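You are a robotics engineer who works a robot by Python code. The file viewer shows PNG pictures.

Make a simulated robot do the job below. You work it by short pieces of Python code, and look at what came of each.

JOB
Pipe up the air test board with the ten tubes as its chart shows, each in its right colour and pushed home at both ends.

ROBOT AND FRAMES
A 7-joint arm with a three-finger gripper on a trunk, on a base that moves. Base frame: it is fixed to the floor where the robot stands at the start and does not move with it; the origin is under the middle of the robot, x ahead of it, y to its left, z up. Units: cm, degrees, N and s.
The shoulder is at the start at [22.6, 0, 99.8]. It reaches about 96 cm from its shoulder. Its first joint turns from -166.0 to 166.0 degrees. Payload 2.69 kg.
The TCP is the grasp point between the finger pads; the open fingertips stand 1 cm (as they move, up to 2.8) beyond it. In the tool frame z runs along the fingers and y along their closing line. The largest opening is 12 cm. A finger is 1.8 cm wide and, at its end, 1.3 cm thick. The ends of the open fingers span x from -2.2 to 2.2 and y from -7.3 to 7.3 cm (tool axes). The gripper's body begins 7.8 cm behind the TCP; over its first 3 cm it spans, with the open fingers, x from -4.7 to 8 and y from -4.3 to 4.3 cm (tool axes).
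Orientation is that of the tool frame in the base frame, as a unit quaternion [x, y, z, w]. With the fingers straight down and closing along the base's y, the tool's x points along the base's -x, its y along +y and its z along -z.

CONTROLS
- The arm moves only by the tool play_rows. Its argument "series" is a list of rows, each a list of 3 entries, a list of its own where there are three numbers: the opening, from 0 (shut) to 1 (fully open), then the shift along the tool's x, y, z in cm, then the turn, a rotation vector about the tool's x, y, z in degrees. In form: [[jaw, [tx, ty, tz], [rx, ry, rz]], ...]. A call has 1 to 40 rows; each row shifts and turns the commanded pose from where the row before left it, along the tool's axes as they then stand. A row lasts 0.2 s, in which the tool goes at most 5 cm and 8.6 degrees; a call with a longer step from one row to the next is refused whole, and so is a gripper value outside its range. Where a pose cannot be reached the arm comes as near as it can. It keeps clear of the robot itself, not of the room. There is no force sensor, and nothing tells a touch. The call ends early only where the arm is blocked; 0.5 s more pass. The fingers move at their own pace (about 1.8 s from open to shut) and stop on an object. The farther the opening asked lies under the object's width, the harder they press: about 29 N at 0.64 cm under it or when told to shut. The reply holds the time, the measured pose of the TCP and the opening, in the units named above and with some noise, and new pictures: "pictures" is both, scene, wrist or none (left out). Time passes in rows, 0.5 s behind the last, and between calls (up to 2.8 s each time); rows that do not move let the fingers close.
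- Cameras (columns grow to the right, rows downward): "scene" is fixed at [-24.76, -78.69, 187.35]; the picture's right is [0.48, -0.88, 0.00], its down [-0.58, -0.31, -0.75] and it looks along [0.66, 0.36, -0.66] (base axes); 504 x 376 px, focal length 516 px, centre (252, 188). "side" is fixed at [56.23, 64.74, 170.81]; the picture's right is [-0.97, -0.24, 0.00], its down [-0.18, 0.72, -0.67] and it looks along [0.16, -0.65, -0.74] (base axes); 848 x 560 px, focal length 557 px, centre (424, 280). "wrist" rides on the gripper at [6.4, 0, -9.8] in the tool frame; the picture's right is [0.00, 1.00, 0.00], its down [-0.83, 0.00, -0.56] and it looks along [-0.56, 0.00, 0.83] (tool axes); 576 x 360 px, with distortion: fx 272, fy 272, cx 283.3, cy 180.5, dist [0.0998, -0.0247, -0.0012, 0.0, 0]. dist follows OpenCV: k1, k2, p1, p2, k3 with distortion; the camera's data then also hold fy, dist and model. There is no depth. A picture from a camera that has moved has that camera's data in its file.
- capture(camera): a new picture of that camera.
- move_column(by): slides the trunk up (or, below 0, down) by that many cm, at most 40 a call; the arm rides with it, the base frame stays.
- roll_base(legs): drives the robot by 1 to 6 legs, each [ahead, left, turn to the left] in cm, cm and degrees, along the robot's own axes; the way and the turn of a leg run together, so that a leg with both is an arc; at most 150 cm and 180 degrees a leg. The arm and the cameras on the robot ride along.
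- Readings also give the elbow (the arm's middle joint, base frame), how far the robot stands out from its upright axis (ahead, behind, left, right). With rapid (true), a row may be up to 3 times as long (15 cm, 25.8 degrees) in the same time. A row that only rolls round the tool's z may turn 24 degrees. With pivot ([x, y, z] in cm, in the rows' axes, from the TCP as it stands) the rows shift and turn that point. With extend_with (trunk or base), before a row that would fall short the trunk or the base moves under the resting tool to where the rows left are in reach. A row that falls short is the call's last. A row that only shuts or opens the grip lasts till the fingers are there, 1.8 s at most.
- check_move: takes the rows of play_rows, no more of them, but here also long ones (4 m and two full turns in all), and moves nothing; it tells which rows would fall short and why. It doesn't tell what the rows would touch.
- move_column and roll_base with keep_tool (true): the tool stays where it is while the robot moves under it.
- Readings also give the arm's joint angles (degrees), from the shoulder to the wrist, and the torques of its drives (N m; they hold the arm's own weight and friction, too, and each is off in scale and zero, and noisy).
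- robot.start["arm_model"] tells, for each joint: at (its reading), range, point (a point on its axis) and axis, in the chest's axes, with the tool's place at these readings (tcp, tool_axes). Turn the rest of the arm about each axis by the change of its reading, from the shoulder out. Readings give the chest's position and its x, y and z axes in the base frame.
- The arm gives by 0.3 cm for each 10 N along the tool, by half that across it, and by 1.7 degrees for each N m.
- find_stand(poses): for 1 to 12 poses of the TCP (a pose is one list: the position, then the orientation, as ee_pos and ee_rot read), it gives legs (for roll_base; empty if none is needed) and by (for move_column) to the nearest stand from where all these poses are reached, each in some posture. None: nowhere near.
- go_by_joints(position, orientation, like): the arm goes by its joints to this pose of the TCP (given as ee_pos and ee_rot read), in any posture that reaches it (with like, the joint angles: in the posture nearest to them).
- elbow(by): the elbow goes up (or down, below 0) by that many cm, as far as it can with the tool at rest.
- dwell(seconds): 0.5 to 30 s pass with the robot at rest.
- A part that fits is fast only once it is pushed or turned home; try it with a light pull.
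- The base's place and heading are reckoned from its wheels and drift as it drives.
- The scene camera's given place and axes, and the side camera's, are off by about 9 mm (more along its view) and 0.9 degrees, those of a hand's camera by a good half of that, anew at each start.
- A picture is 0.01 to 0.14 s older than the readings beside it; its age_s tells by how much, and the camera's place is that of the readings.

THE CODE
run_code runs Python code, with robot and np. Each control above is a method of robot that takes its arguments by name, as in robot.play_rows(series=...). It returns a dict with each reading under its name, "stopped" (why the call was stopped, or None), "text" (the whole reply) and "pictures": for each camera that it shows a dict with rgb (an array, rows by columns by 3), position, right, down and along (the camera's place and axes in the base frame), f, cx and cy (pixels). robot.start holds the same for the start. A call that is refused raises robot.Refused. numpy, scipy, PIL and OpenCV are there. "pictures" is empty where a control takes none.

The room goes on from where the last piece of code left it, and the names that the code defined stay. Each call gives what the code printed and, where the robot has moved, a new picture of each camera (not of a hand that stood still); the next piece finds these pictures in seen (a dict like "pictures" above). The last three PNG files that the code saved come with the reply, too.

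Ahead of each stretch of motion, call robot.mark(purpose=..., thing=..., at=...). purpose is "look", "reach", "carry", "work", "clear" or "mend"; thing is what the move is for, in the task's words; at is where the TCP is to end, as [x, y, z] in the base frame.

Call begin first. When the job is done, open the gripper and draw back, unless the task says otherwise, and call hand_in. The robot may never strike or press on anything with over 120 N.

Request:
begin()

```text
The code runs in /workdir/runs/start0.
t: 0.0
ee_pos: [54.04, 19.6, 103.82]
ee_rot: [0.0, 1.0, 0.001, 0.0]
opening: 12.03
joint angles: [30.7, 111.1, -59.1, 111.9, -57.4, 108.0, -87.5]
joint torques: [0.01, 13.52, 7.85, -5.17, -0.04, -0.05, -0.01]
elbow: [52.59, -14.13, 114.94]
trunk travel left (down, up): [-57.5, 3.8]
robot x, y, heading: [0.08, -0.13, 0.1]
stands out: [61.1, 30.6, 30.6, 30.6]
chest position: [12.59, -0.03, 99.86]
chest axes: [[1.0, 0.0, 0.0], [0.0, 1.0, 0.0], [0.0, 0.0, 1.0]]
at 0 s; pictures: scene, wrist, side
```

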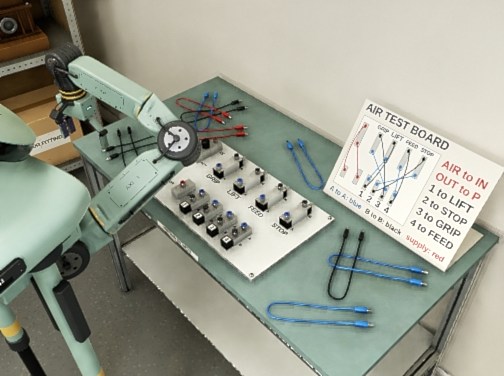

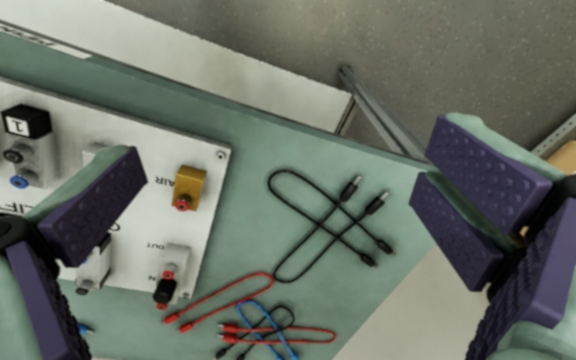

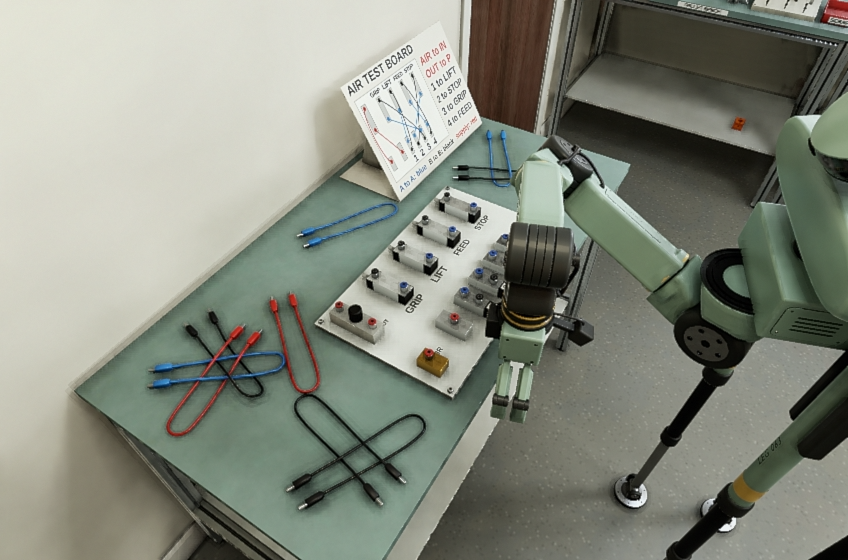

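```python
import cv2, json
from PIL import Image
print(robot.start.keys())
for k,v in robot.start.items():
    if k not in('pictures','text'): print(k,v)
P=robot.start['pictures']
for k,v in P.items():
    print(k,{a:b for a,b in v.items() if a!='rgb'})
def crop(img,x0,y0,x1,y1,s,name):
    c=img[y0:y1,x0:x1]
    c=cv2.resize(c,None,fx=s,fy=s,interpolation=cv2.INTER_CUBIC)
    Image.fromarray(c).save(name)
crop(P['scene']['rgb'],320,90,504,280,6,'a.png')
crop(P['side']['rgb'],300,160,560,410,4,'b.png')
crop(P['side']['rgb'],130,270,450,520,4,'c.png')
```

```text
dict_keys(['stopped', 'text', 't', 'ee_pos', 'ee_rot', 'opening', 'joint angles', 'joint torques', 'elbow', 'trunk travel left (down, up)', 'robot x, y, heading', 'stands out', 'chest position', 'chest axes', 'pictures', 'arm_model'])
stopped None
t 0.0
ee_pos [54.04, 19.6, 103.82]
ee_rot [0.0, 1.0, 0.001, 0.0]
opening 12.03
joint angles [30.7, 111.1, -59.1, 111.9, -57.4, 108.0, -87.5]
joint torques [0.01, 13.52, 7.85, -5.17, -0.04, -0.05, -0.01]
elbow [52.59, -14.13, 114.94]
trunk travel left (down, up) [-57.5, 3.8]
robot x, y, heading [0.08, -0.13, 0.1]
stands out [61.1, 30.6, 30.6, 30.6]
chest position [12.59, -0.03, 99.86]
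chest axes [[1.0, 0.0, 0.0], [0.0, 1.0, 0.0], [0.0, 0.0, 1.0]]
arm_model {'at': [30.65, 111.11, -59.07, 111.92, -57.36, 108.05, -87.49], 'range': [[-164.0, 164.0], [-66.0, 124.0], [-147.0, 147.0], [2.0, 147.0], [-164.0, 164.0], [-115.0, 115.0], [-172.0, 172.0]], 'point': [[10.0, 0.0, 10.0], [10.0, 0.0, 0.0], [18.67, -5.14, 3.89], [39.87, -14.19, 14.66], [42.39, -3.71, 20.04], [41.37, 19.54, 27.64], [41.37, 19.55, 20.64]], 'axis': [[0.0, 0.0, -1.0], [-0.5099, -0.8603, 0.0], [0.8025, -0.4757, 0.3601], [-0.5278, -0.2847, 0.8002], [-0.0416, 0.9497, 0.3104], [-0.999, -0.0436, -0.0004], [0.0003, 0.0006, -1.0]], 'slides': [False, False, False, False, False, False, False], 'tcp': [41.38, 19.56, 4.1], 'tool_axes': [[-1.0, 0.0002, -0.0003], [0.0002, 1.0, 0.0006], [0.0003, 0.0006, -1.0]]}
scene {'position': array([-24.76, -78.69, 187.35]), 'right': array([ 0.4789, -0.8778,  0.    ]), 'down': array([-0.576 , -0.3142, -0.7547]), 'along': array([ 0.6625,  0.3614, -0.6561]), 'f': 516.5, 'cx': 252.0, 'cy': 188.0, 'age_s': 0.015}
wrist {'position': array([ 47.59,  19.38, 113.52]), 'right': array([-4.5e-03,  1.0e+00, -1.0e-04]), 'down': array([0.8304, 0.0037, 0.5571]), 'along': array([ 0.5571,  0.0025, -0.8304]), 'f': 272.0, 'cx': 283.3, 'cy': 180.5, 'fy': 272.0, 'dist': array([ 0.0998, -0.0247, -0.0012,  0.    ,  0.    ]), 'model': 'radial', 'age_s': 0.028}
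side {'position': array([ 56.23,  64.74, 170.81]), 'right': array([-0.9717, -0.2361,  0.    ]), 'down': array([-0.1751,  0.7204, -0.6711]), 'along': array([ 0.1585, -0.6521, -0.7414]), 'f': 557.2, 'cx': 424.0, 'cy': 280.0, 'age_s': 0.048}
at 0 s; pictures: a.png, b.png, c.png
```

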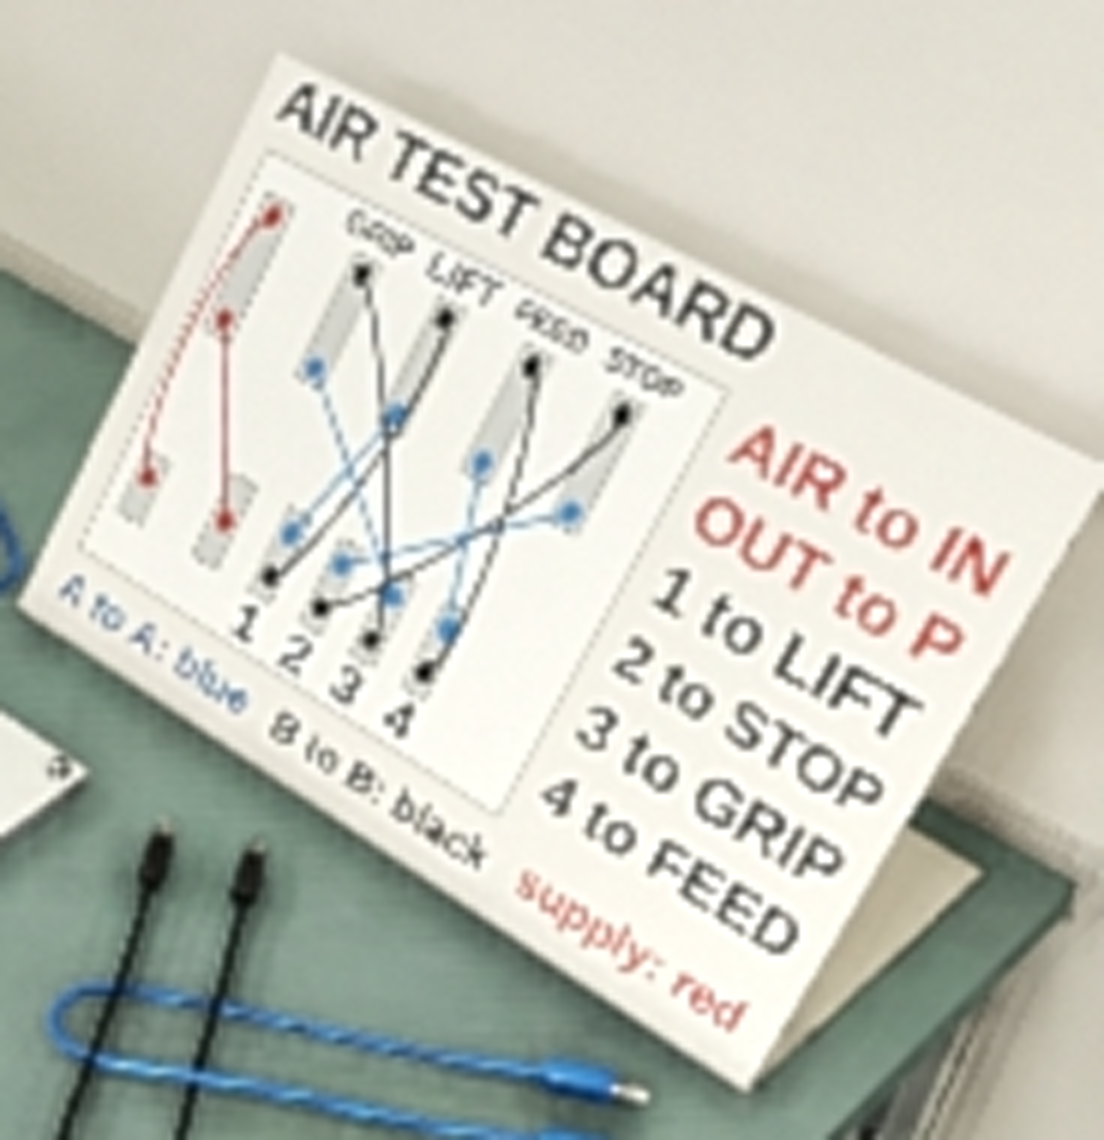

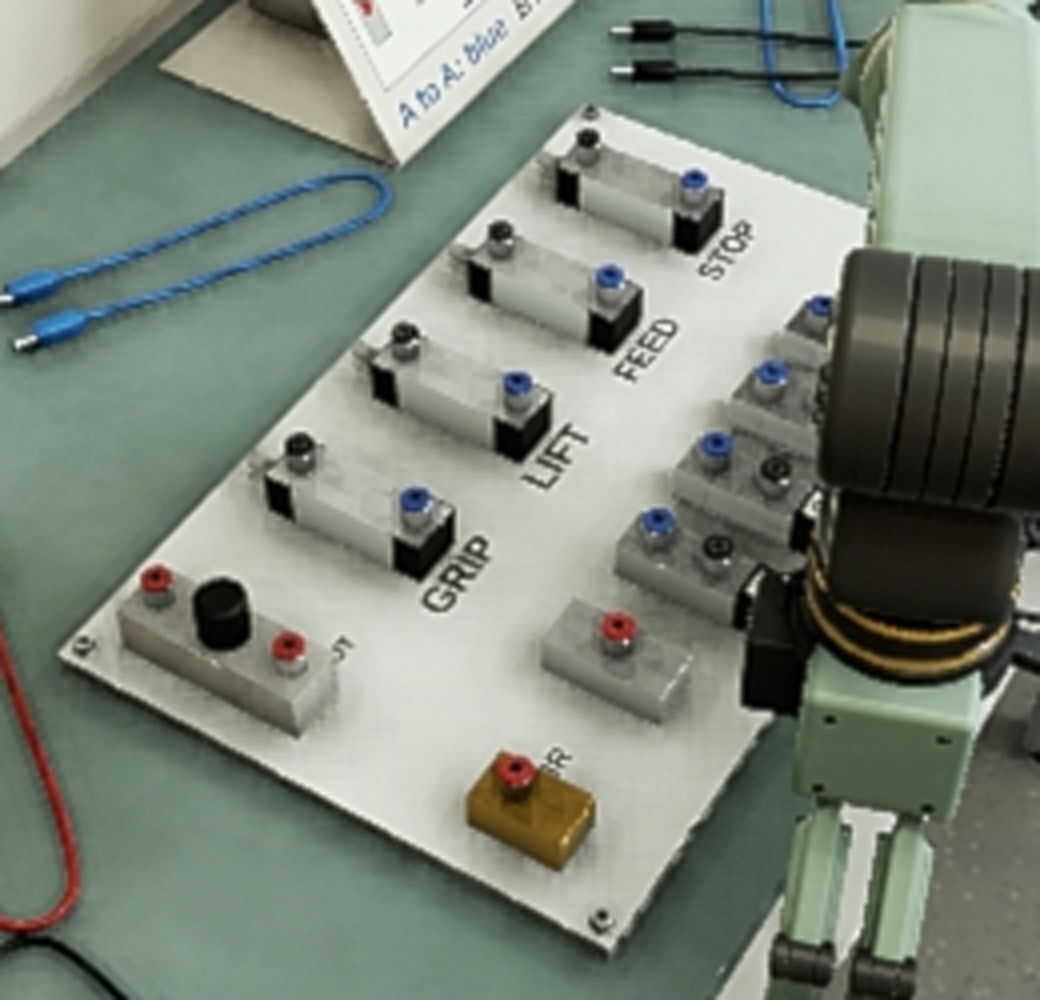

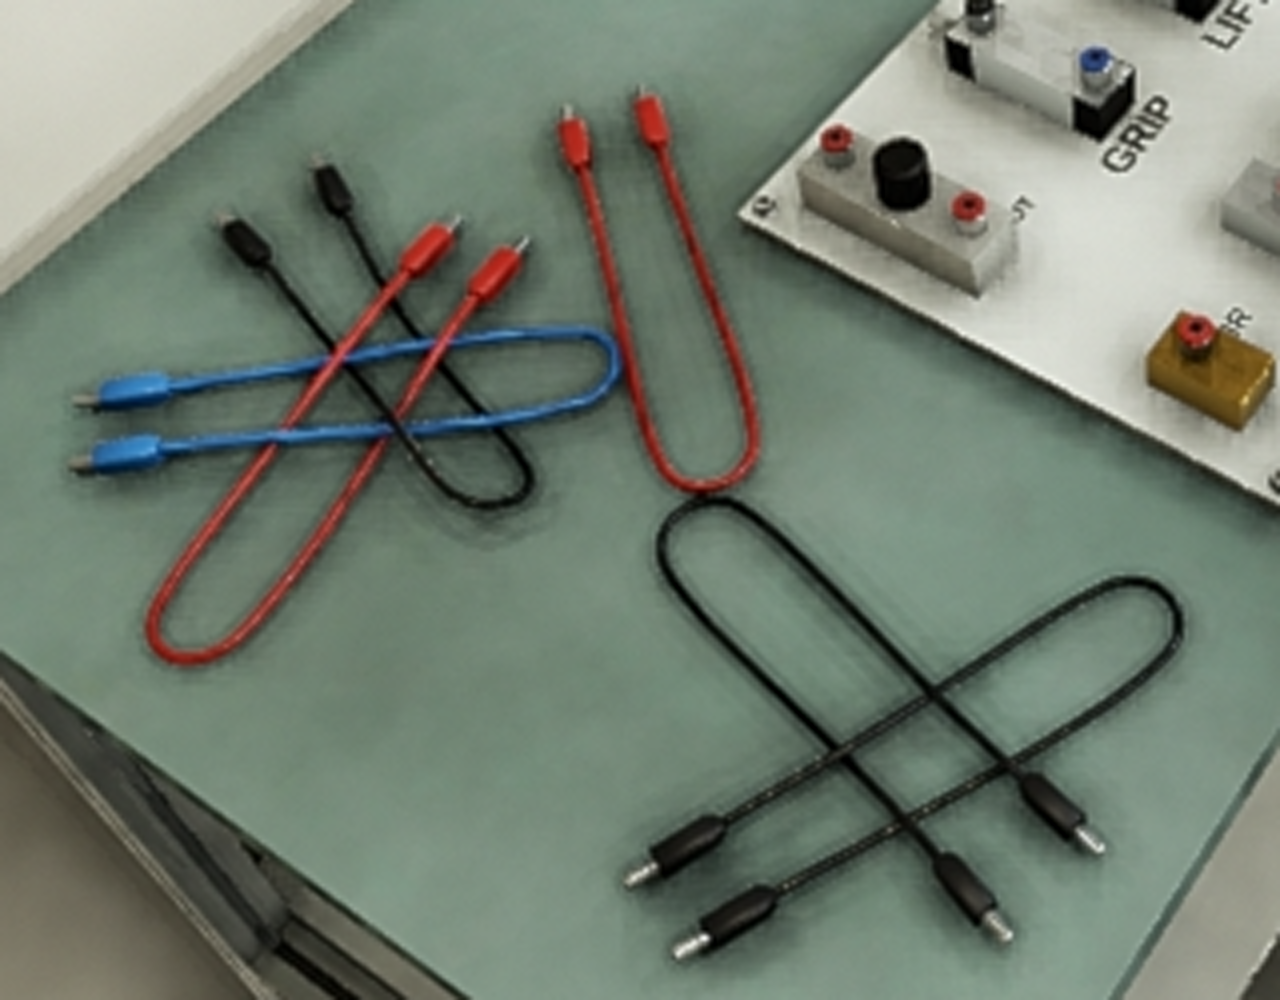

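```python
def cap(cam,n=1):
    ims=[];
    for i in range(n):
        r=robot.capture(camera=cam)
        p=r['pictures'][cam]
        ims.append(p['rgb'].astype(np.float32))
    p=dict(p); p['rgb']=np.clip(np.mean(ims,0),0,255).astype(np.uint8); p['r']={k:v for k,v in r.items() if k!='pictures'}
    return p
S0=cap('scene',8); D0=cap('side',8); W0=cap('wrist',8)
print(W0['r']['text'])
crop(W0['rgb'],0,0,576,360,2.5,'a.png')
crop(S0['rgb'],70,70,340,290,5,'b.png')
crop(S0['rgb'],240,120,450,340,5,'c.png')
```

```text
taken
at 0 s; pictures: a.png, b.png, c.png
```

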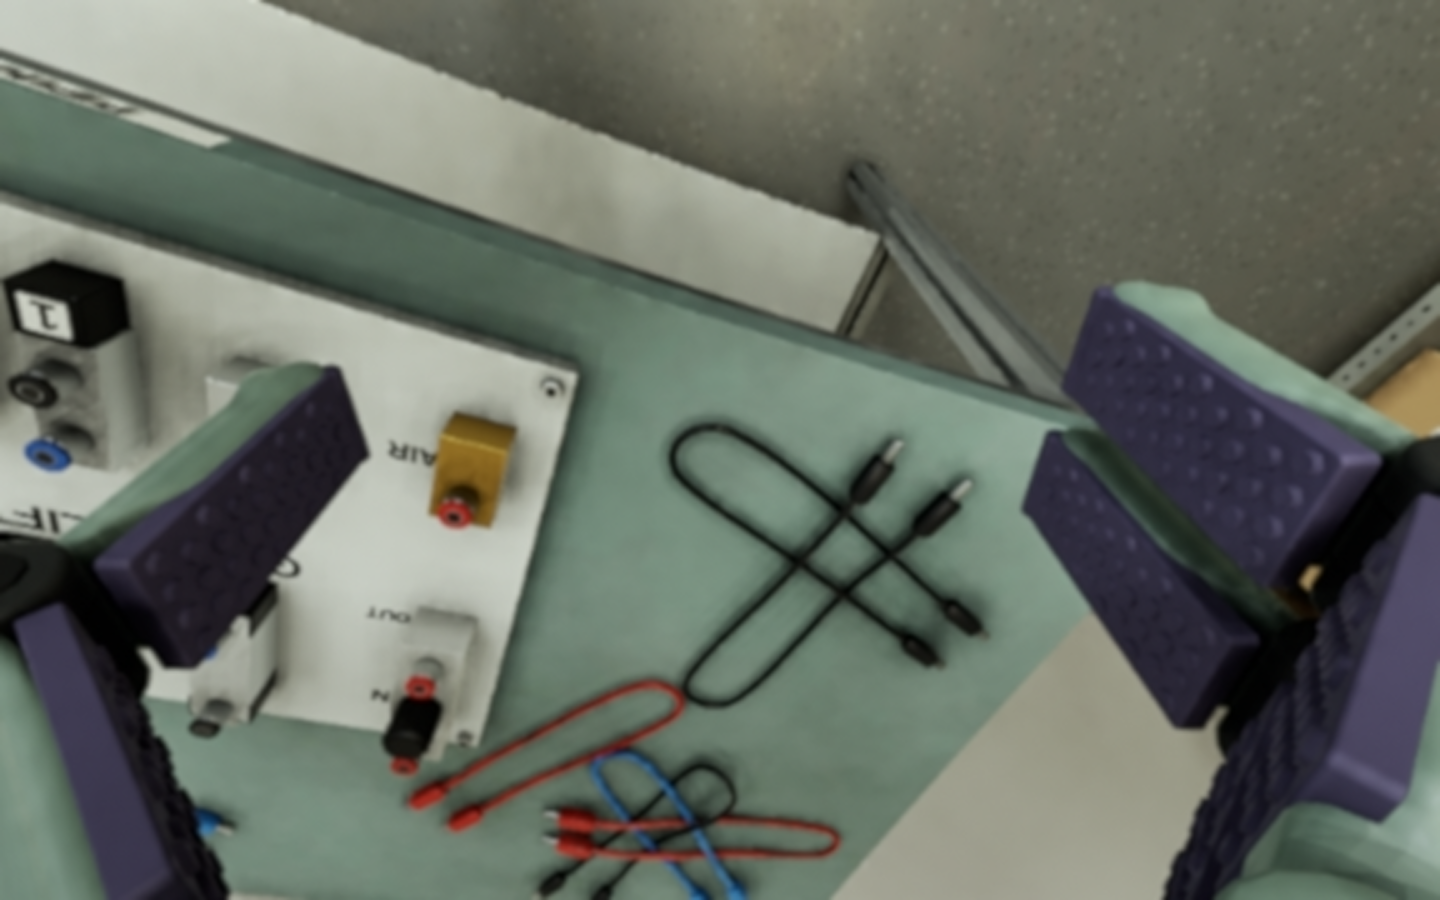

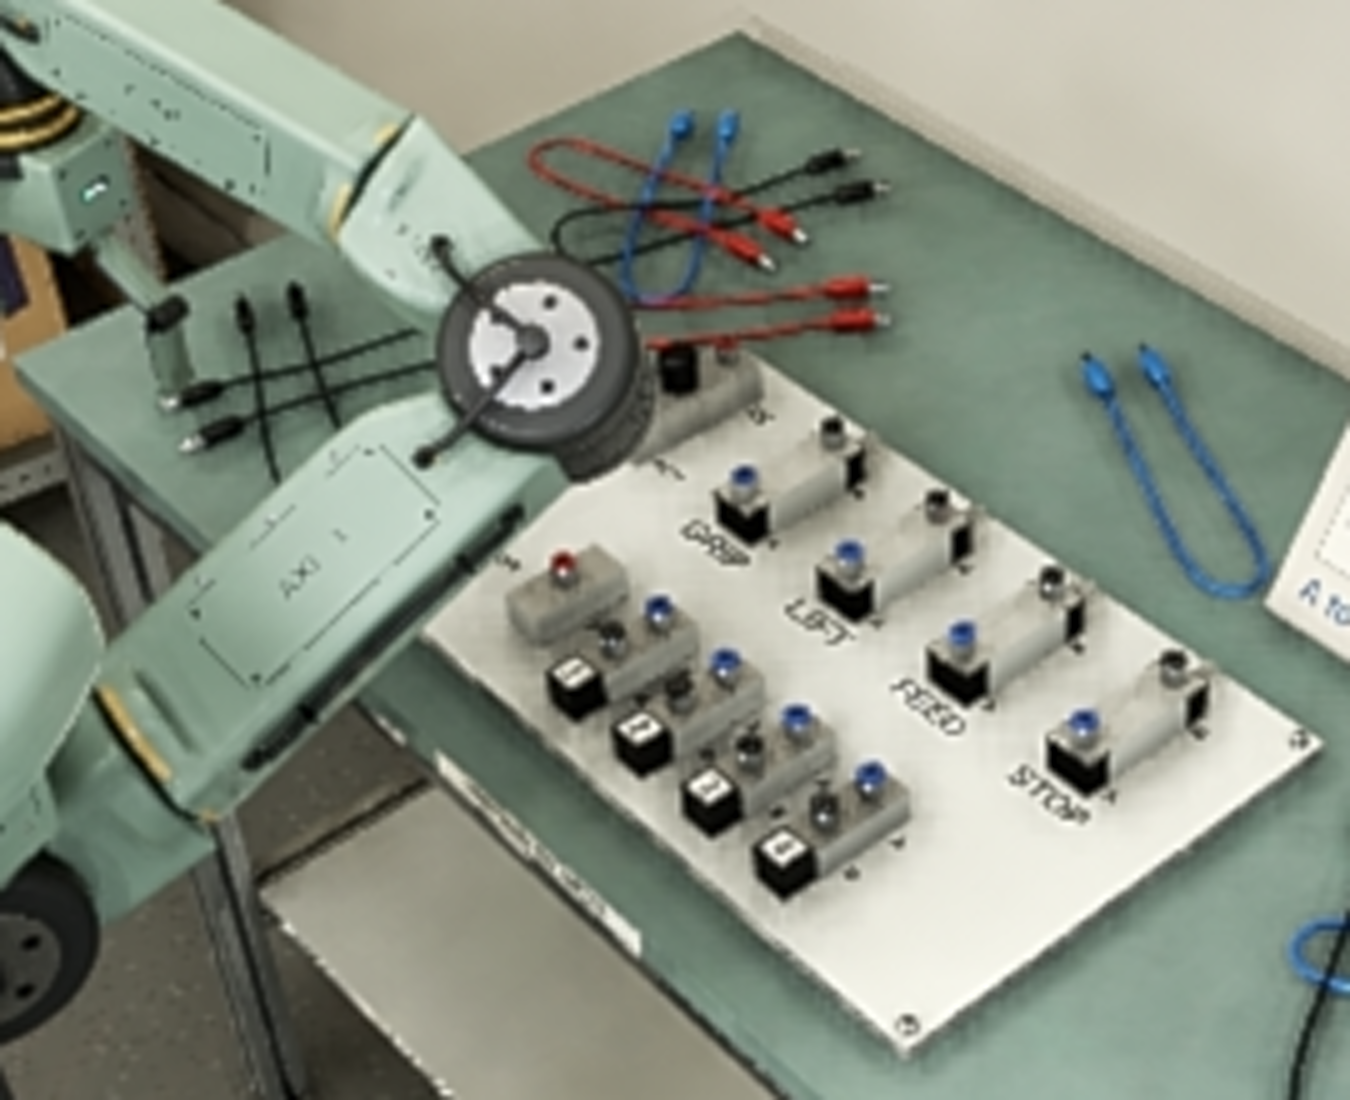

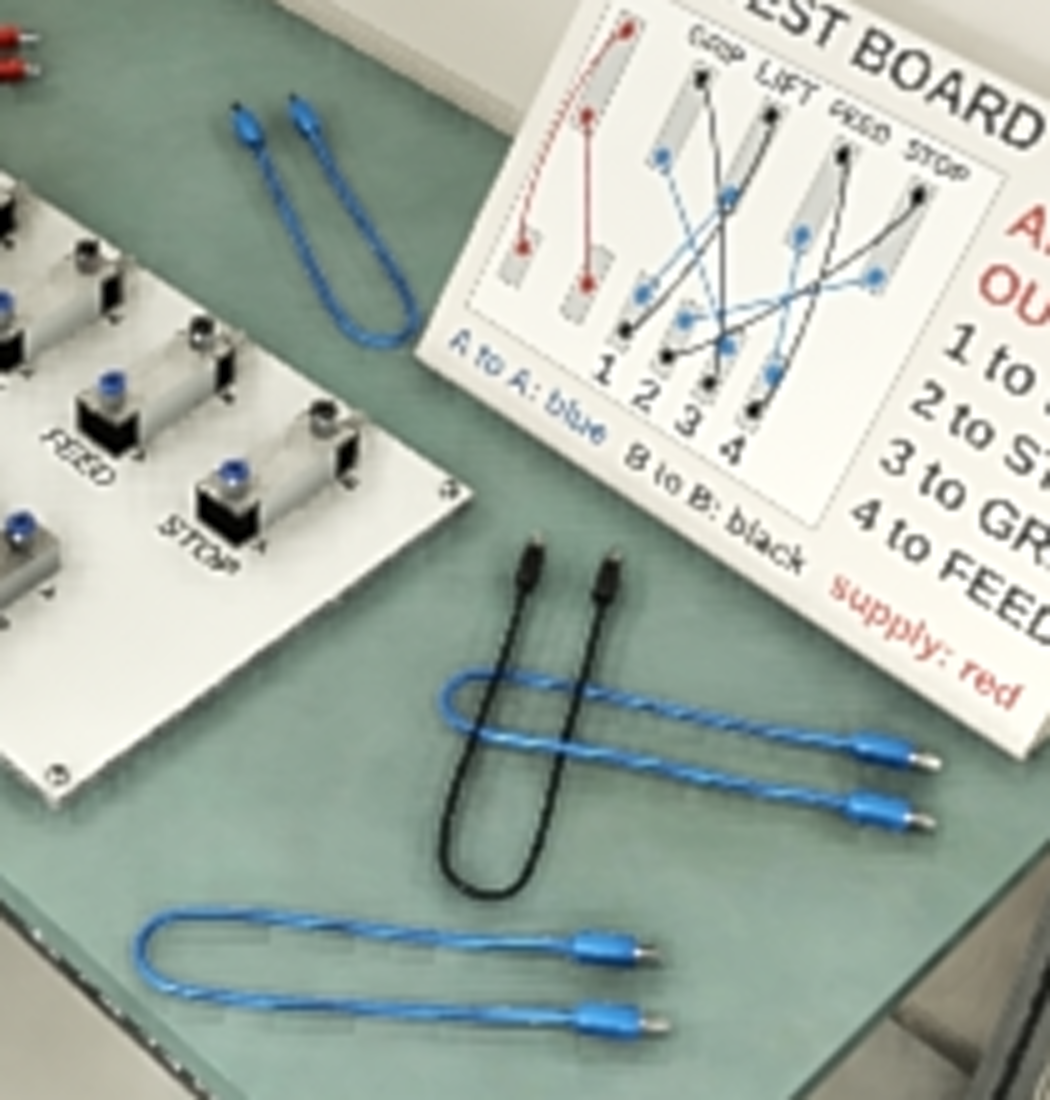

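```python
from scipy.spatial.transform import Rotation as Rot
from scipy.optimize import least_squares
np.set_printoptions(precision=2,suppress=True,linewidth=150)
def camR(p): 
    M=np.array([p['right'],p['down'],p['along']],float).T
    U,_,Vt=np.linalg.svd(M); return U@Vt
def proj(p,X):
    X=np.atleast_2d(np.array(X,float)); Y=(X-p['position'])@camR(p)
    x=Y[:,0]/Y[:,2]; y=Y[:,1]/Y[:,2]
    if 'dist' in p:
        k1,k2,p1,p2,k3=p['dist']; r2=x*x+y*y; d=1+k1*r2+k2*r2*r2+k3*r2**3
        x,y=x*d+2*p1*x*y+p2*(r2+2*x*x), y*d+p1*(r2+2*y*y)+2*p2*x*y
    return np.c_[p['f']*x+p['cx'],p.get('fy',p['f'])*y+p['cy']]
def ray(p,uv):
    xd=(uv[0]-p['cx'])/p['f']; yd=(uv[1]-p['cy'])/p.get('fy',p['f']); x,y=xd,yd
    if 'dist' in p:
        k1,k2,p1,p2,k3=p['dist']
        for i in range(30):
            r2=x*x+y*y; d=1+k1*r2+k2*r2*r2
            x=(xd-(2*p1*x*y+p2*(r2+2*x*x)))/d; y=(yd-(p1*(r2+2*y*y)+2*p2*x*y))/d
    v=camR(p)@np.array([x,y,1.]); return v/np.linalg.norm(v)
def onz(p,uv,z):
    v=ray(p,uv); return p['position']+v*(z-p['position'][2])/v[2]
def tri(obs):
    A=np.zeros((3,3)); b=np.zeros(3)
    for p,uv in obs:
        v=ray(p,uv); M=np.eye(3)-np.outer(v,v); A+=M; b+=M@p['position']
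    X=np.linalg.solve(A,b)
    return X,[np.linalg.norm(proj(p,X)[0]-uv) for p,uv in obs]
def cv(d,x0,y0,s): return {k:np.array([x0+v[0]/s,y0+v[1]/s]) for k,v in d.items()}
oS=cv({'P':(563,563),'1A':(659,607),'1B':(612,632),'2A':(726,661),'2B':(679,682),'3A':(797,716),'3B':(750,746),'4A':(870,774),'4B':(824,805),
'GA':(743,477),'GB':(833,428),'LA':(849,552),'LB':(937,500),'FA':(962,634),'FB':(1052,578),'SA':(1085,722),'SB':(1175,661),'sFR':(1299,740),'sNR':(907,1025),
'tFL':(738,33),'r1a':(850,289),'r1b':(853,321),'r2a':(775,222),'r2b':(740,246),'k3a':(826,162),'k3b':(854,192),'b1a':(682,126),'b1b':(728,127),'b2a':(1099,376),'b2b':(1155,367),'k1a':(195,395),'k1b':(220,432),'k2a':(245,318),'k2b':(296,302),'chart':(1265,603)},70,70,5)
oS.update(cv({'k4a':(530,567),'k4b':(606,583),'b3a':(880,751),'b3b':(876,812)},240,120,5))
oD=cv({'SB':(588,138),'SA':(694,180),'FB':(500,232),'FA':(610,276),'LB':(403,333),'LA':(517,383),'GB':(299,445),'GA':(414,498),'IN':(156,578),'OUT':(288,646),'AIR':(516,769),'P':(618,625),'1A':(657,520),'1B':(717,546),'2A':(716,444),'2B':(776,468),'3A':(772,373),'4A':(820,306),'sFR':(590,112),'sFL':(84,646),'sNL':(600,920),'chart':(400,166),'b2a':(58,327),'b2b':(33,286),'k4a':(655,71),'k4b':(653,30)},300,160,4)
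oD.update(cv({'r1a':(575,143),'r1b':(652,121),'r2a':(428,250),'r2b':(495,274),'k3a':(245,243),'k3b':(332,191),'b1a':(130,454),'b1b':(135,391),'k1a':(965,887),'k1b':(1052,803),'k2a':(738,914),'k2b':(688,844)},130,270,4))
oW=cv({'AIR':(455,514),'OUT':(421,687),'IN':(404,765),'1A':(47,455),'1B':(33,390),'GB':(205,726),'sNL':(551,387),'sFL':(465,738),'k1a':(937,515),'k1b':(870,481),'k2a':(962,618),'k2b':(920,650),'r1a':(466,819),'r1b':(429,796),'r2a':(575,820),'r2b':(575,847)},0,0,2.5)
names=sorted(set(oS)|set(oD)|set(oW))
for n in names:
    obs=[(c,o[n]) for c,o in((S0,oS),(D0,oD),(W0,oW)) if n in o]
    if len(obs)>1:
        X,e=tri(obs); print(n,X,np.array(e))
```

```text
1A [ 66.82 -10.58  86.11] [5.88 7.33 5.24]
1B [63.51 -9.42 86.21] [6.16 7.08 6.25]
2A [ 65.09 -16.31  86.02] [5.37 7.34]
2B [ 61.85 -15.07  86.4 ] [5.84 7.99]
3A [ 63.07 -22.23  86.03] [5.58 7.23]
4A [ 61.21 -28.07  85.95] [5.34 6.56]
AIR [69.3   7.17 86.48] [2.27 3.58]
FA [ 73.09 -27.46  86.41] [5.6  7.22]
FB [ 80.05 -29.84  86.3 ] [5.68 7.36]
GA [79.48 -8.68 86.42] [5.26 7.99]
GB [ 86.33 -11.2   86.38] [5.48 8.48 1.45]
IN [88.69  0.87 87.48] [2.85 4.27]
LA [ 76.29 -18.05  86.4 ] [5.61 7.84]
LB [ 83.24 -20.4   86.35] [5.41 7.59]
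OUT [81.22  3.42 87.49] [2.68 4.13]
P [67.7  -3.15 86.12] [5.29 8.11]
SA [ 69.98 -36.87  86.31] [5.78 6.87]
SB [ 76.87 -39.27  86.33] [5.83 6.97]
b1a [118.66  21.34  81.66] [ 5.82 12.16]
b1b [120.33  18.14  81.6 ] [ 5.77 11.8 ]
b2a [104.69 -21.23  81.72] [6.25 9.21]
b2b [107.41 -24.19  81.73] [6.26 9.12]
chart [ 89.07 -40.07  81.39] [6.21 7.66]
k1a [73.92 32.41 81.9 ] [6.38 8.42 5.88]
k1b [71.51 28.21 81.85] [6.53 8.38 5.82]
k2a [82.63 35.51 81.77] [6.56 9.48 5.77]
k2b [85.69 33.33 81.87] [6.48 9.7  5.09]
k3a [119.66   8.89  81.57] [ 5.73 10.91]
k3b [116.91   4.87  81.66] [ 5.77 10.6 ]
k4a [ 75.21 -52.85  81.64] [6.37 6.86]
k4b [ 76.1  -57.05  81.69] [6.18 6.49]
r1a [106.04  -0.87  81.65] [ 5.63 10.01  1.23]
r1b [102.57  -3.14  81.74] [5.69 9.6  0.82]
r2a [110.13   7.63  81.2 ] [7.32 7.92 6.47]
r2b [105.97   8.46  83.11] [ 5.05 12.5   5.77]
sFL [92.4   2.65 83.23] [2.83 3.66]
sFR [ 78.22 -46.74  82.32] [5.91 6.71]
sNL [64.39 11.57 82.16] [1.86 2.6 ]
at 0 s; pictures: none, as the robot has not moved
```

```python
def adj(p,d):
    q=dict(p); R=Rot.from_rotvec(np.radians(d[3:6])).as_matrix()@camR(p)
    q['position']=np.array(p['position'])+d[:3]; q['right'],q['down'],q['along']=R.T; return q
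oS2={k:v for k,v in oS.items()}; 
oS2['r2a'],oS2['r2b']=oS['r2a'],oS['r2b']
oD2=dict(oD); oW2=dict(oW)
for o in (oS2,oD2,oW2):
    o.pop('r2a',None); o.pop('r2b',None)
N=[n for n in names if sum(n in o for o in (oS2,oD2,oW2))>1]
X0=np.array([tri([(c,o[n]) for c,o in((S0,oS2),(D0,oD2),(W0,oW2)) if n in o])[0] for n in N])
plugs=[i for i,n in enumerate(N) if n[0] in 'rbk' and len(n)==3]
cyl=[i for i,n in enumerate(N) if n in('GA','GB','LA','LB','FA','FB','SA','SB')]
def res(x):
    cams=[adj(c,x[6*i:6*i+6]) for i,c in enumerate((S0,D0,W0))]
    X=x[18:].reshape(-1,3); r=[]
    for c,o in zip(cams,(oS2,oD2,oW2)):
        idx=[i for i,n in enumerate(N) if n in o]
        r+=list(((proj(c,X[idx])-np.array([o[N[i]] for i in idx]))/0.5).ravel())
    r+=list(x[0:3]/0.7)+list(x[3:6]/0.6)+list(x[6:9]/0.7)+list(x[9:12]/0.6)+list(x[12:15]/0.35)+list(x[15:18]/0.35)
    r+=list((X[plugs,2]-X[plugs,2].mean())/0.1)+list((X[cyl,2]-X[cyl,2].mean())/0.05)
    return np.array(r)
sol=least_squares(res,np.r_[np.zeros(18),X0.ravel()],loss='soft_l1')
print(sol.x[:18].reshape(3,6),sol.cost)
PT={n:x for n,x in zip(N,sol.x[18:].reshape(-1,3))}
Sc,Dc,Wc=[adj(c,sol.x[6*i:6*i+6]) for i,c in enumerate((S0,D0,W0))]
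for n in N: print(n,PT[n],[round(float(np.linalg.norm(proj(c,PT[n])[0]-o[n])),1) for c,o in((Sc,oS2),(Dc,oD2),(Wc,oW2)) if n in o])
```

```text
[[ 0.24  0.14 -0.02  0.6   0.95  0.49]
 [-0.7   0.14  0.71 -0.25 -0.53 -0.27]
 [ 0.07 -0.07 -0.13  0.21  0.07 -0.25]] 8.520956554247393
1A [65.56 -9.68 86.88] [0.1, 0.3, 0.1]
1B [62.31 -8.53 86.92] [0.2, 0.1, 0.1]
2A [ 63.54 -15.57  86.81] [0.1, 0.1]
2B [ 60.29 -14.33  87.16] [0.6, 0.4]
3A [ 61.51 -21.46  86.83] [0.1, 0.1]
4A [ 59.66 -27.27  86.79] [0.2, 0.2]
AIR [69.06  6.96 86.93] [0.1, 0.1]
FA [ 71.44 -26.61  87.22] [0.1, 0.1]
FB [ 78.29 -28.91  87.21] [0.2, 0.1]
GA [77.82 -7.95 87.22] [0.3, 0.2]
GB [ 84.64 -10.27  87.21] [0.2, 0.1, 0.0]
IN [88.83  0.2  87.46] [0.0, 0.0]
LA [ 74.62 -17.24  87.22] [0.1, 0.0]
LB [ 81.5  -19.55  87.22] [0.4, 0.3]
OUT [81.2   2.91 87.58] [0.0, 0.0]
P [66.15 -2.47 86.89] [0.1, 0.1]
SA [ 68.31 -35.94  87.21] [0.1, 0.1]
SB [ 75.13 -38.29  87.22] [0.1, 0.1]
b1a [116.38  22.05  82.67] [0.3, 0.1]
b1b [118.02  18.87  82.67] [0.2, 0.1]
b2a [102.59 -20.23  82.67] [0.3, 0.2]
b2b [105.27 -23.15  82.68] [0.3, 0.1]
chart [ 87.15 -38.98  82.37] [0.1, 0.1]
k1a [72.64 32.57 82.67] [0.4, 0.1, 0.1]
k1b [70.19 28.43 82.69] [0.1, 0.1, 0.1]
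k2a [81.15 35.65 82.62] [0.3, 0.1, 0.1]
k2b [84.15 33.47 82.67] [0.2, 0.1, 0.1]
k3a [117.36   9.7   82.66] [0.1, 0.0]
k3b [114.68   5.69  82.68] [0.1, 0.1]
k4a [ 73.41 -51.7   82.66] [0.2, 0.3]
k4b [ 74.3  -55.86  82.68] [0.1, 0.1]
r1a [103.89  -0.13  82.66] [0.3, 0.1, 0.1]
r1b [100.53  -2.37  82.68] [0.0, 0.2, 0.1]
sFL [92.57  1.99 83.2 ] [0.0, 0.0]
sFR [ 76.43 -45.66  83.29] [0.2, 0.2]
sNL [64.08 11.53 83.03] [0.0, 0.0]
at 0 s; pictures: none, as the robot has not moved
```

```python
def ortho(p,x0,x1,y0,y1,z,s,img=None):
    # image: up = +x, left = +y
    xs=x1-(np.arange(int((x1-x0)*s))+.5)/s; ys=y1-(np.arange(int((y1-y0)*s))+.5)/s
    XX,YY=np.meshgrid(xs,ys,indexing='ij')
    uv=proj(p,np.c_[XX.ravel(),YY.ravel(),np.full(XX.size,z)]).reshape(*XX.shape,2).astype(np.float32)-0.5
    return cv2.remap(p['rgb'] if img is None else img,uv[...,0],uv[...,1],cv2.INTER_CUBIC)
def grid(im,x0,x1,y0,y1,s,step=10):
    im=im.copy()
    for x in np.arange(np.ceil(x0/step)*step,x1,step):
        r=int((x1-x)*s); cv2.line(im,(0,r),(12,r),(255,255,0),1); cv2.putText(im,'%g'%x,(14,r+4),0,0.45,(255,255,0),1)
        for y in np.arange(np.ceil(y0/step)*step,y1,step):
            cv2.drawMarker(im,(int((y1-y)*s),r),(255,255,0),cv2.MARKER_CROSS,6,1)
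    for y in np.arange(np.ceil(y0/step)*step,y1,step):
        c=int((y1-y)*s); cv2.line(im,(c,0),(c,12),(255,255,0),1); cv2.putText(im,'%g'%y,(c-10,26),0,0.45,(255,255,0),1)
    return im
B=(25,135,-95,50)
Image.fromarray(grid(ortho(Dc,*B,82.5,10),*B,10)).save('a.png')
Image.fromarray(grid(ortho(Sc,*B,82.5,10),*B,10)).save('b.png')
B=(62,125,-8,42)
Image.fromarray(grid(ortho(Dc,*B,82.6,22),*B,22,5)).save('c.png')
```

```text
at 0 s; pictures: a.png, b.png, c.png
```

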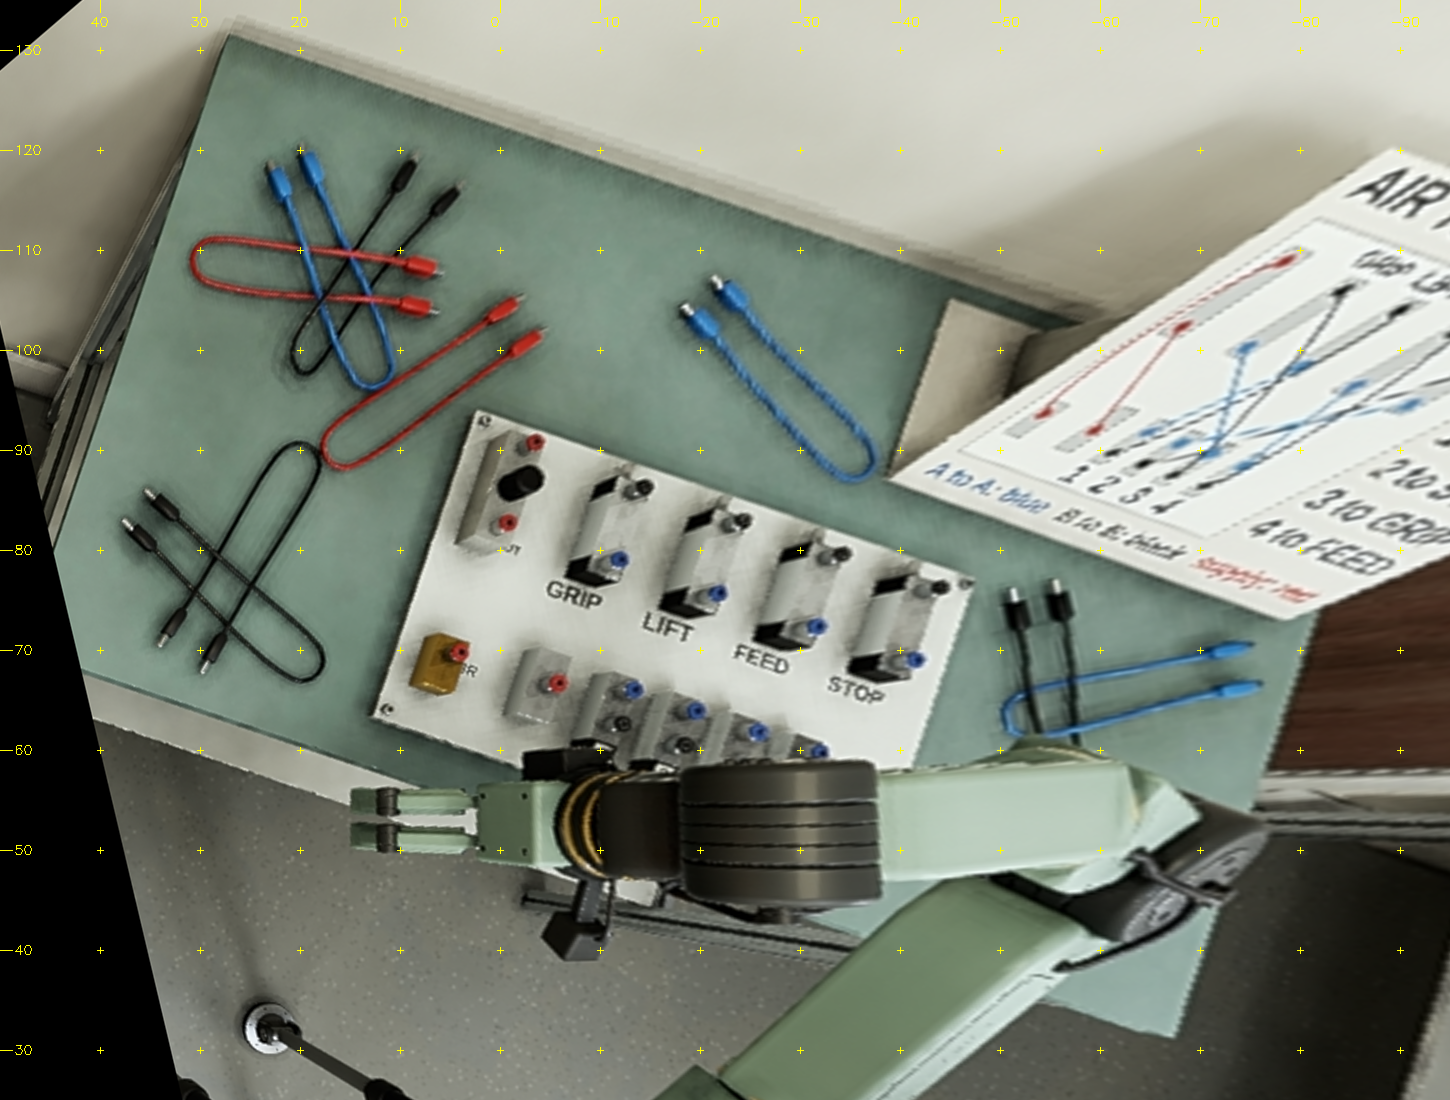

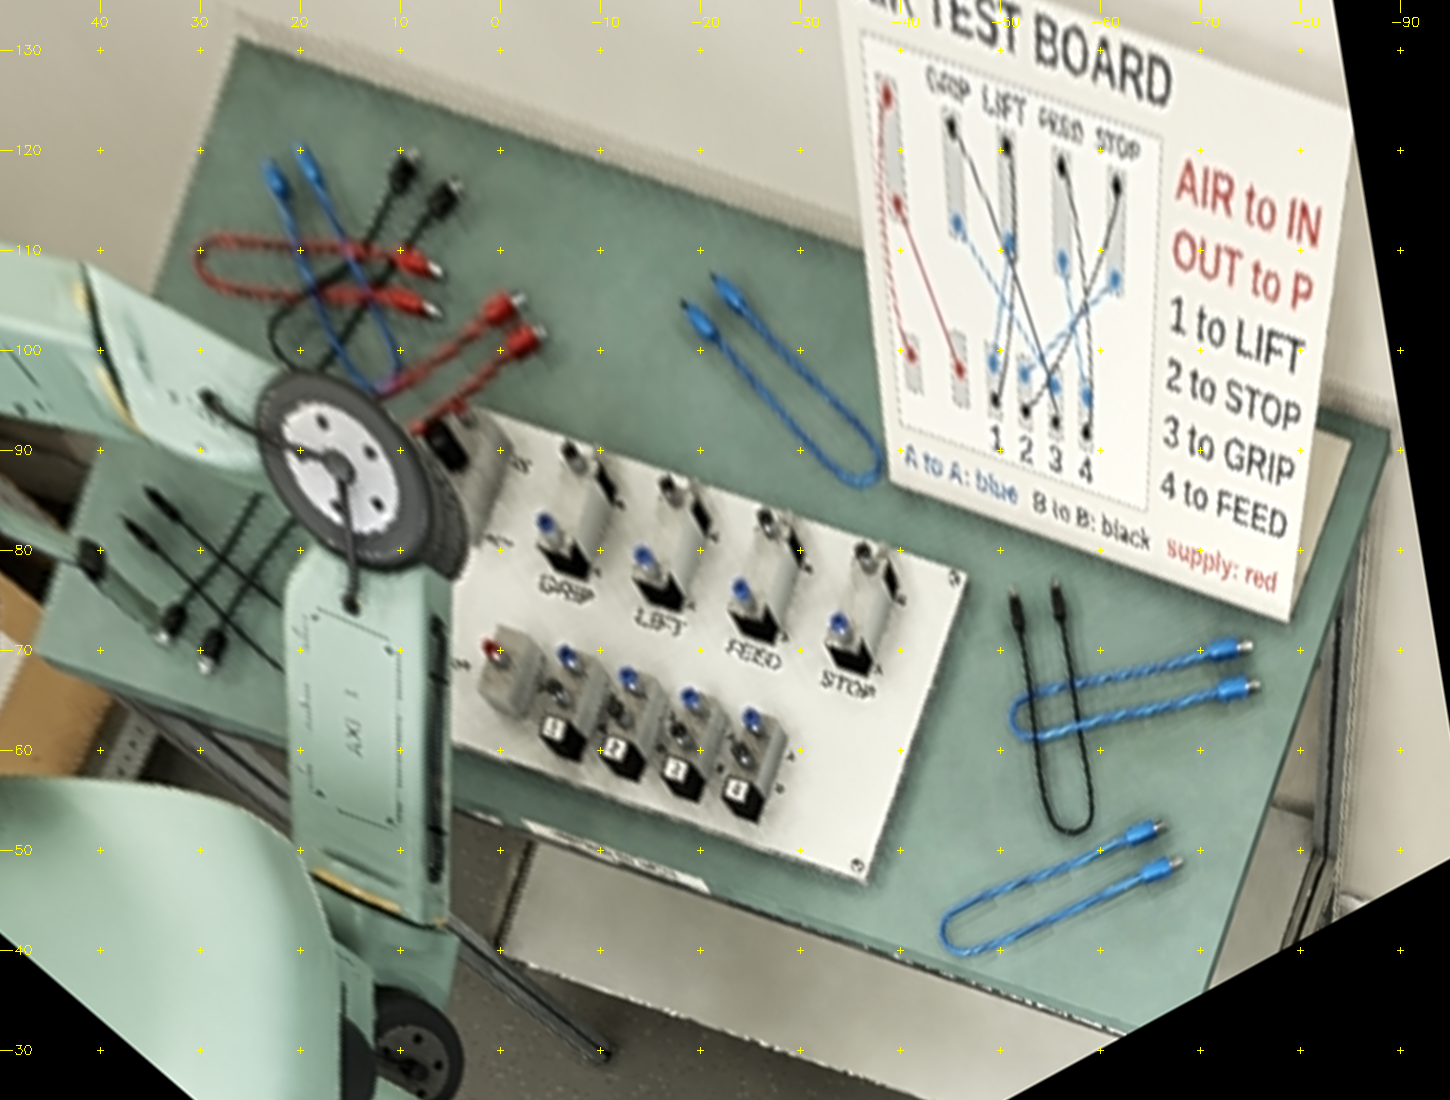

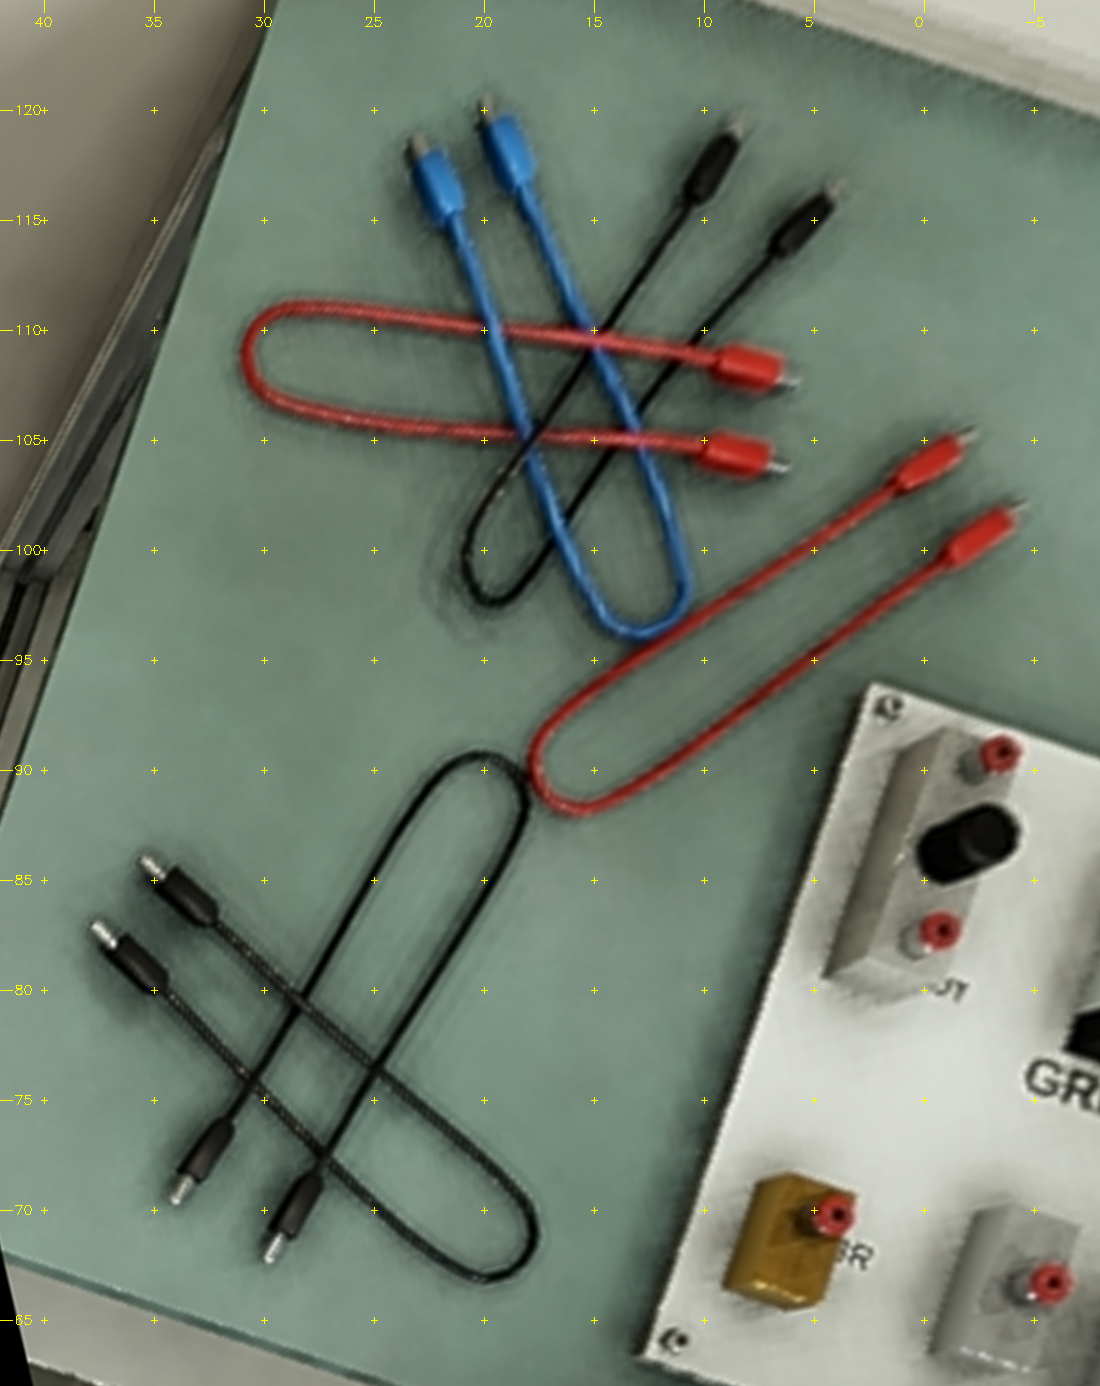

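```python
import time
def planeview(p,O,e1,e2,a0,a1,b0,b1,s,step=2):
    O,e1,e2=map(np.array,(O,e1,e2))
    A=a0+(np.arange(int((a1-a0)*s))+.5)/s; Bb=b1-(np.arange(int((b1-b0)*s))+.5)/s
    BB,AA=np.meshgrid(Bb,A,indexing='ij')
    X=O+AA.reshape(-1,1)*e1+BB.reshape(-1,1)*e2
    uv=proj(p,X).reshape(*AA.shape,2).astype(np.float32)-0.5
    im=cv2.remap(p['rgb'],uv[...,0],uv[...,1],cv2.INTER_CUBIC)
    if step:
      for a in np.arange(np.ceil(a0/step)*step,a1,step):
        cv2.putText(im,'%g'%a,(int((a-a0)*s)-6,12),0,0.4,(255,255,0),1)
        for b in np.arange(np.ceil(b0/step)*step,b1,step):
            cv2.drawMarker(im,(int((a-a0)*s),int((b1-b)*s)),(255,255,0),cv2.MARKER_CROSS,5,1)
      for b in np.arange(np.ceil(b0/step)*step,b1,step):
        cv2.putText(im,'%g'%b,(2,int((b1-b)*s)+4),0,0.4,(255,255,0),1)
    return im
tcp=np.array(robot.start['ee_pos'])
a=planeview(Dc,tcp,[-1,0,0],[0,0,1],-14,16,-8,40,22)
b=planeview(Dc,tcp+[0,6,0],[-1,0,0],[0,0,1],-14,16,-8,40,22)
Image.fromarray(np.hstack([a,b])).save('a.png')
crop(D0['rgb'],470,210,610,430,5,'b.png')
crop(S0['rgb'],30,35,140,155,9,'c.png')
```

```text
at 0 s; pictures: a.png, b.png, c.png
```

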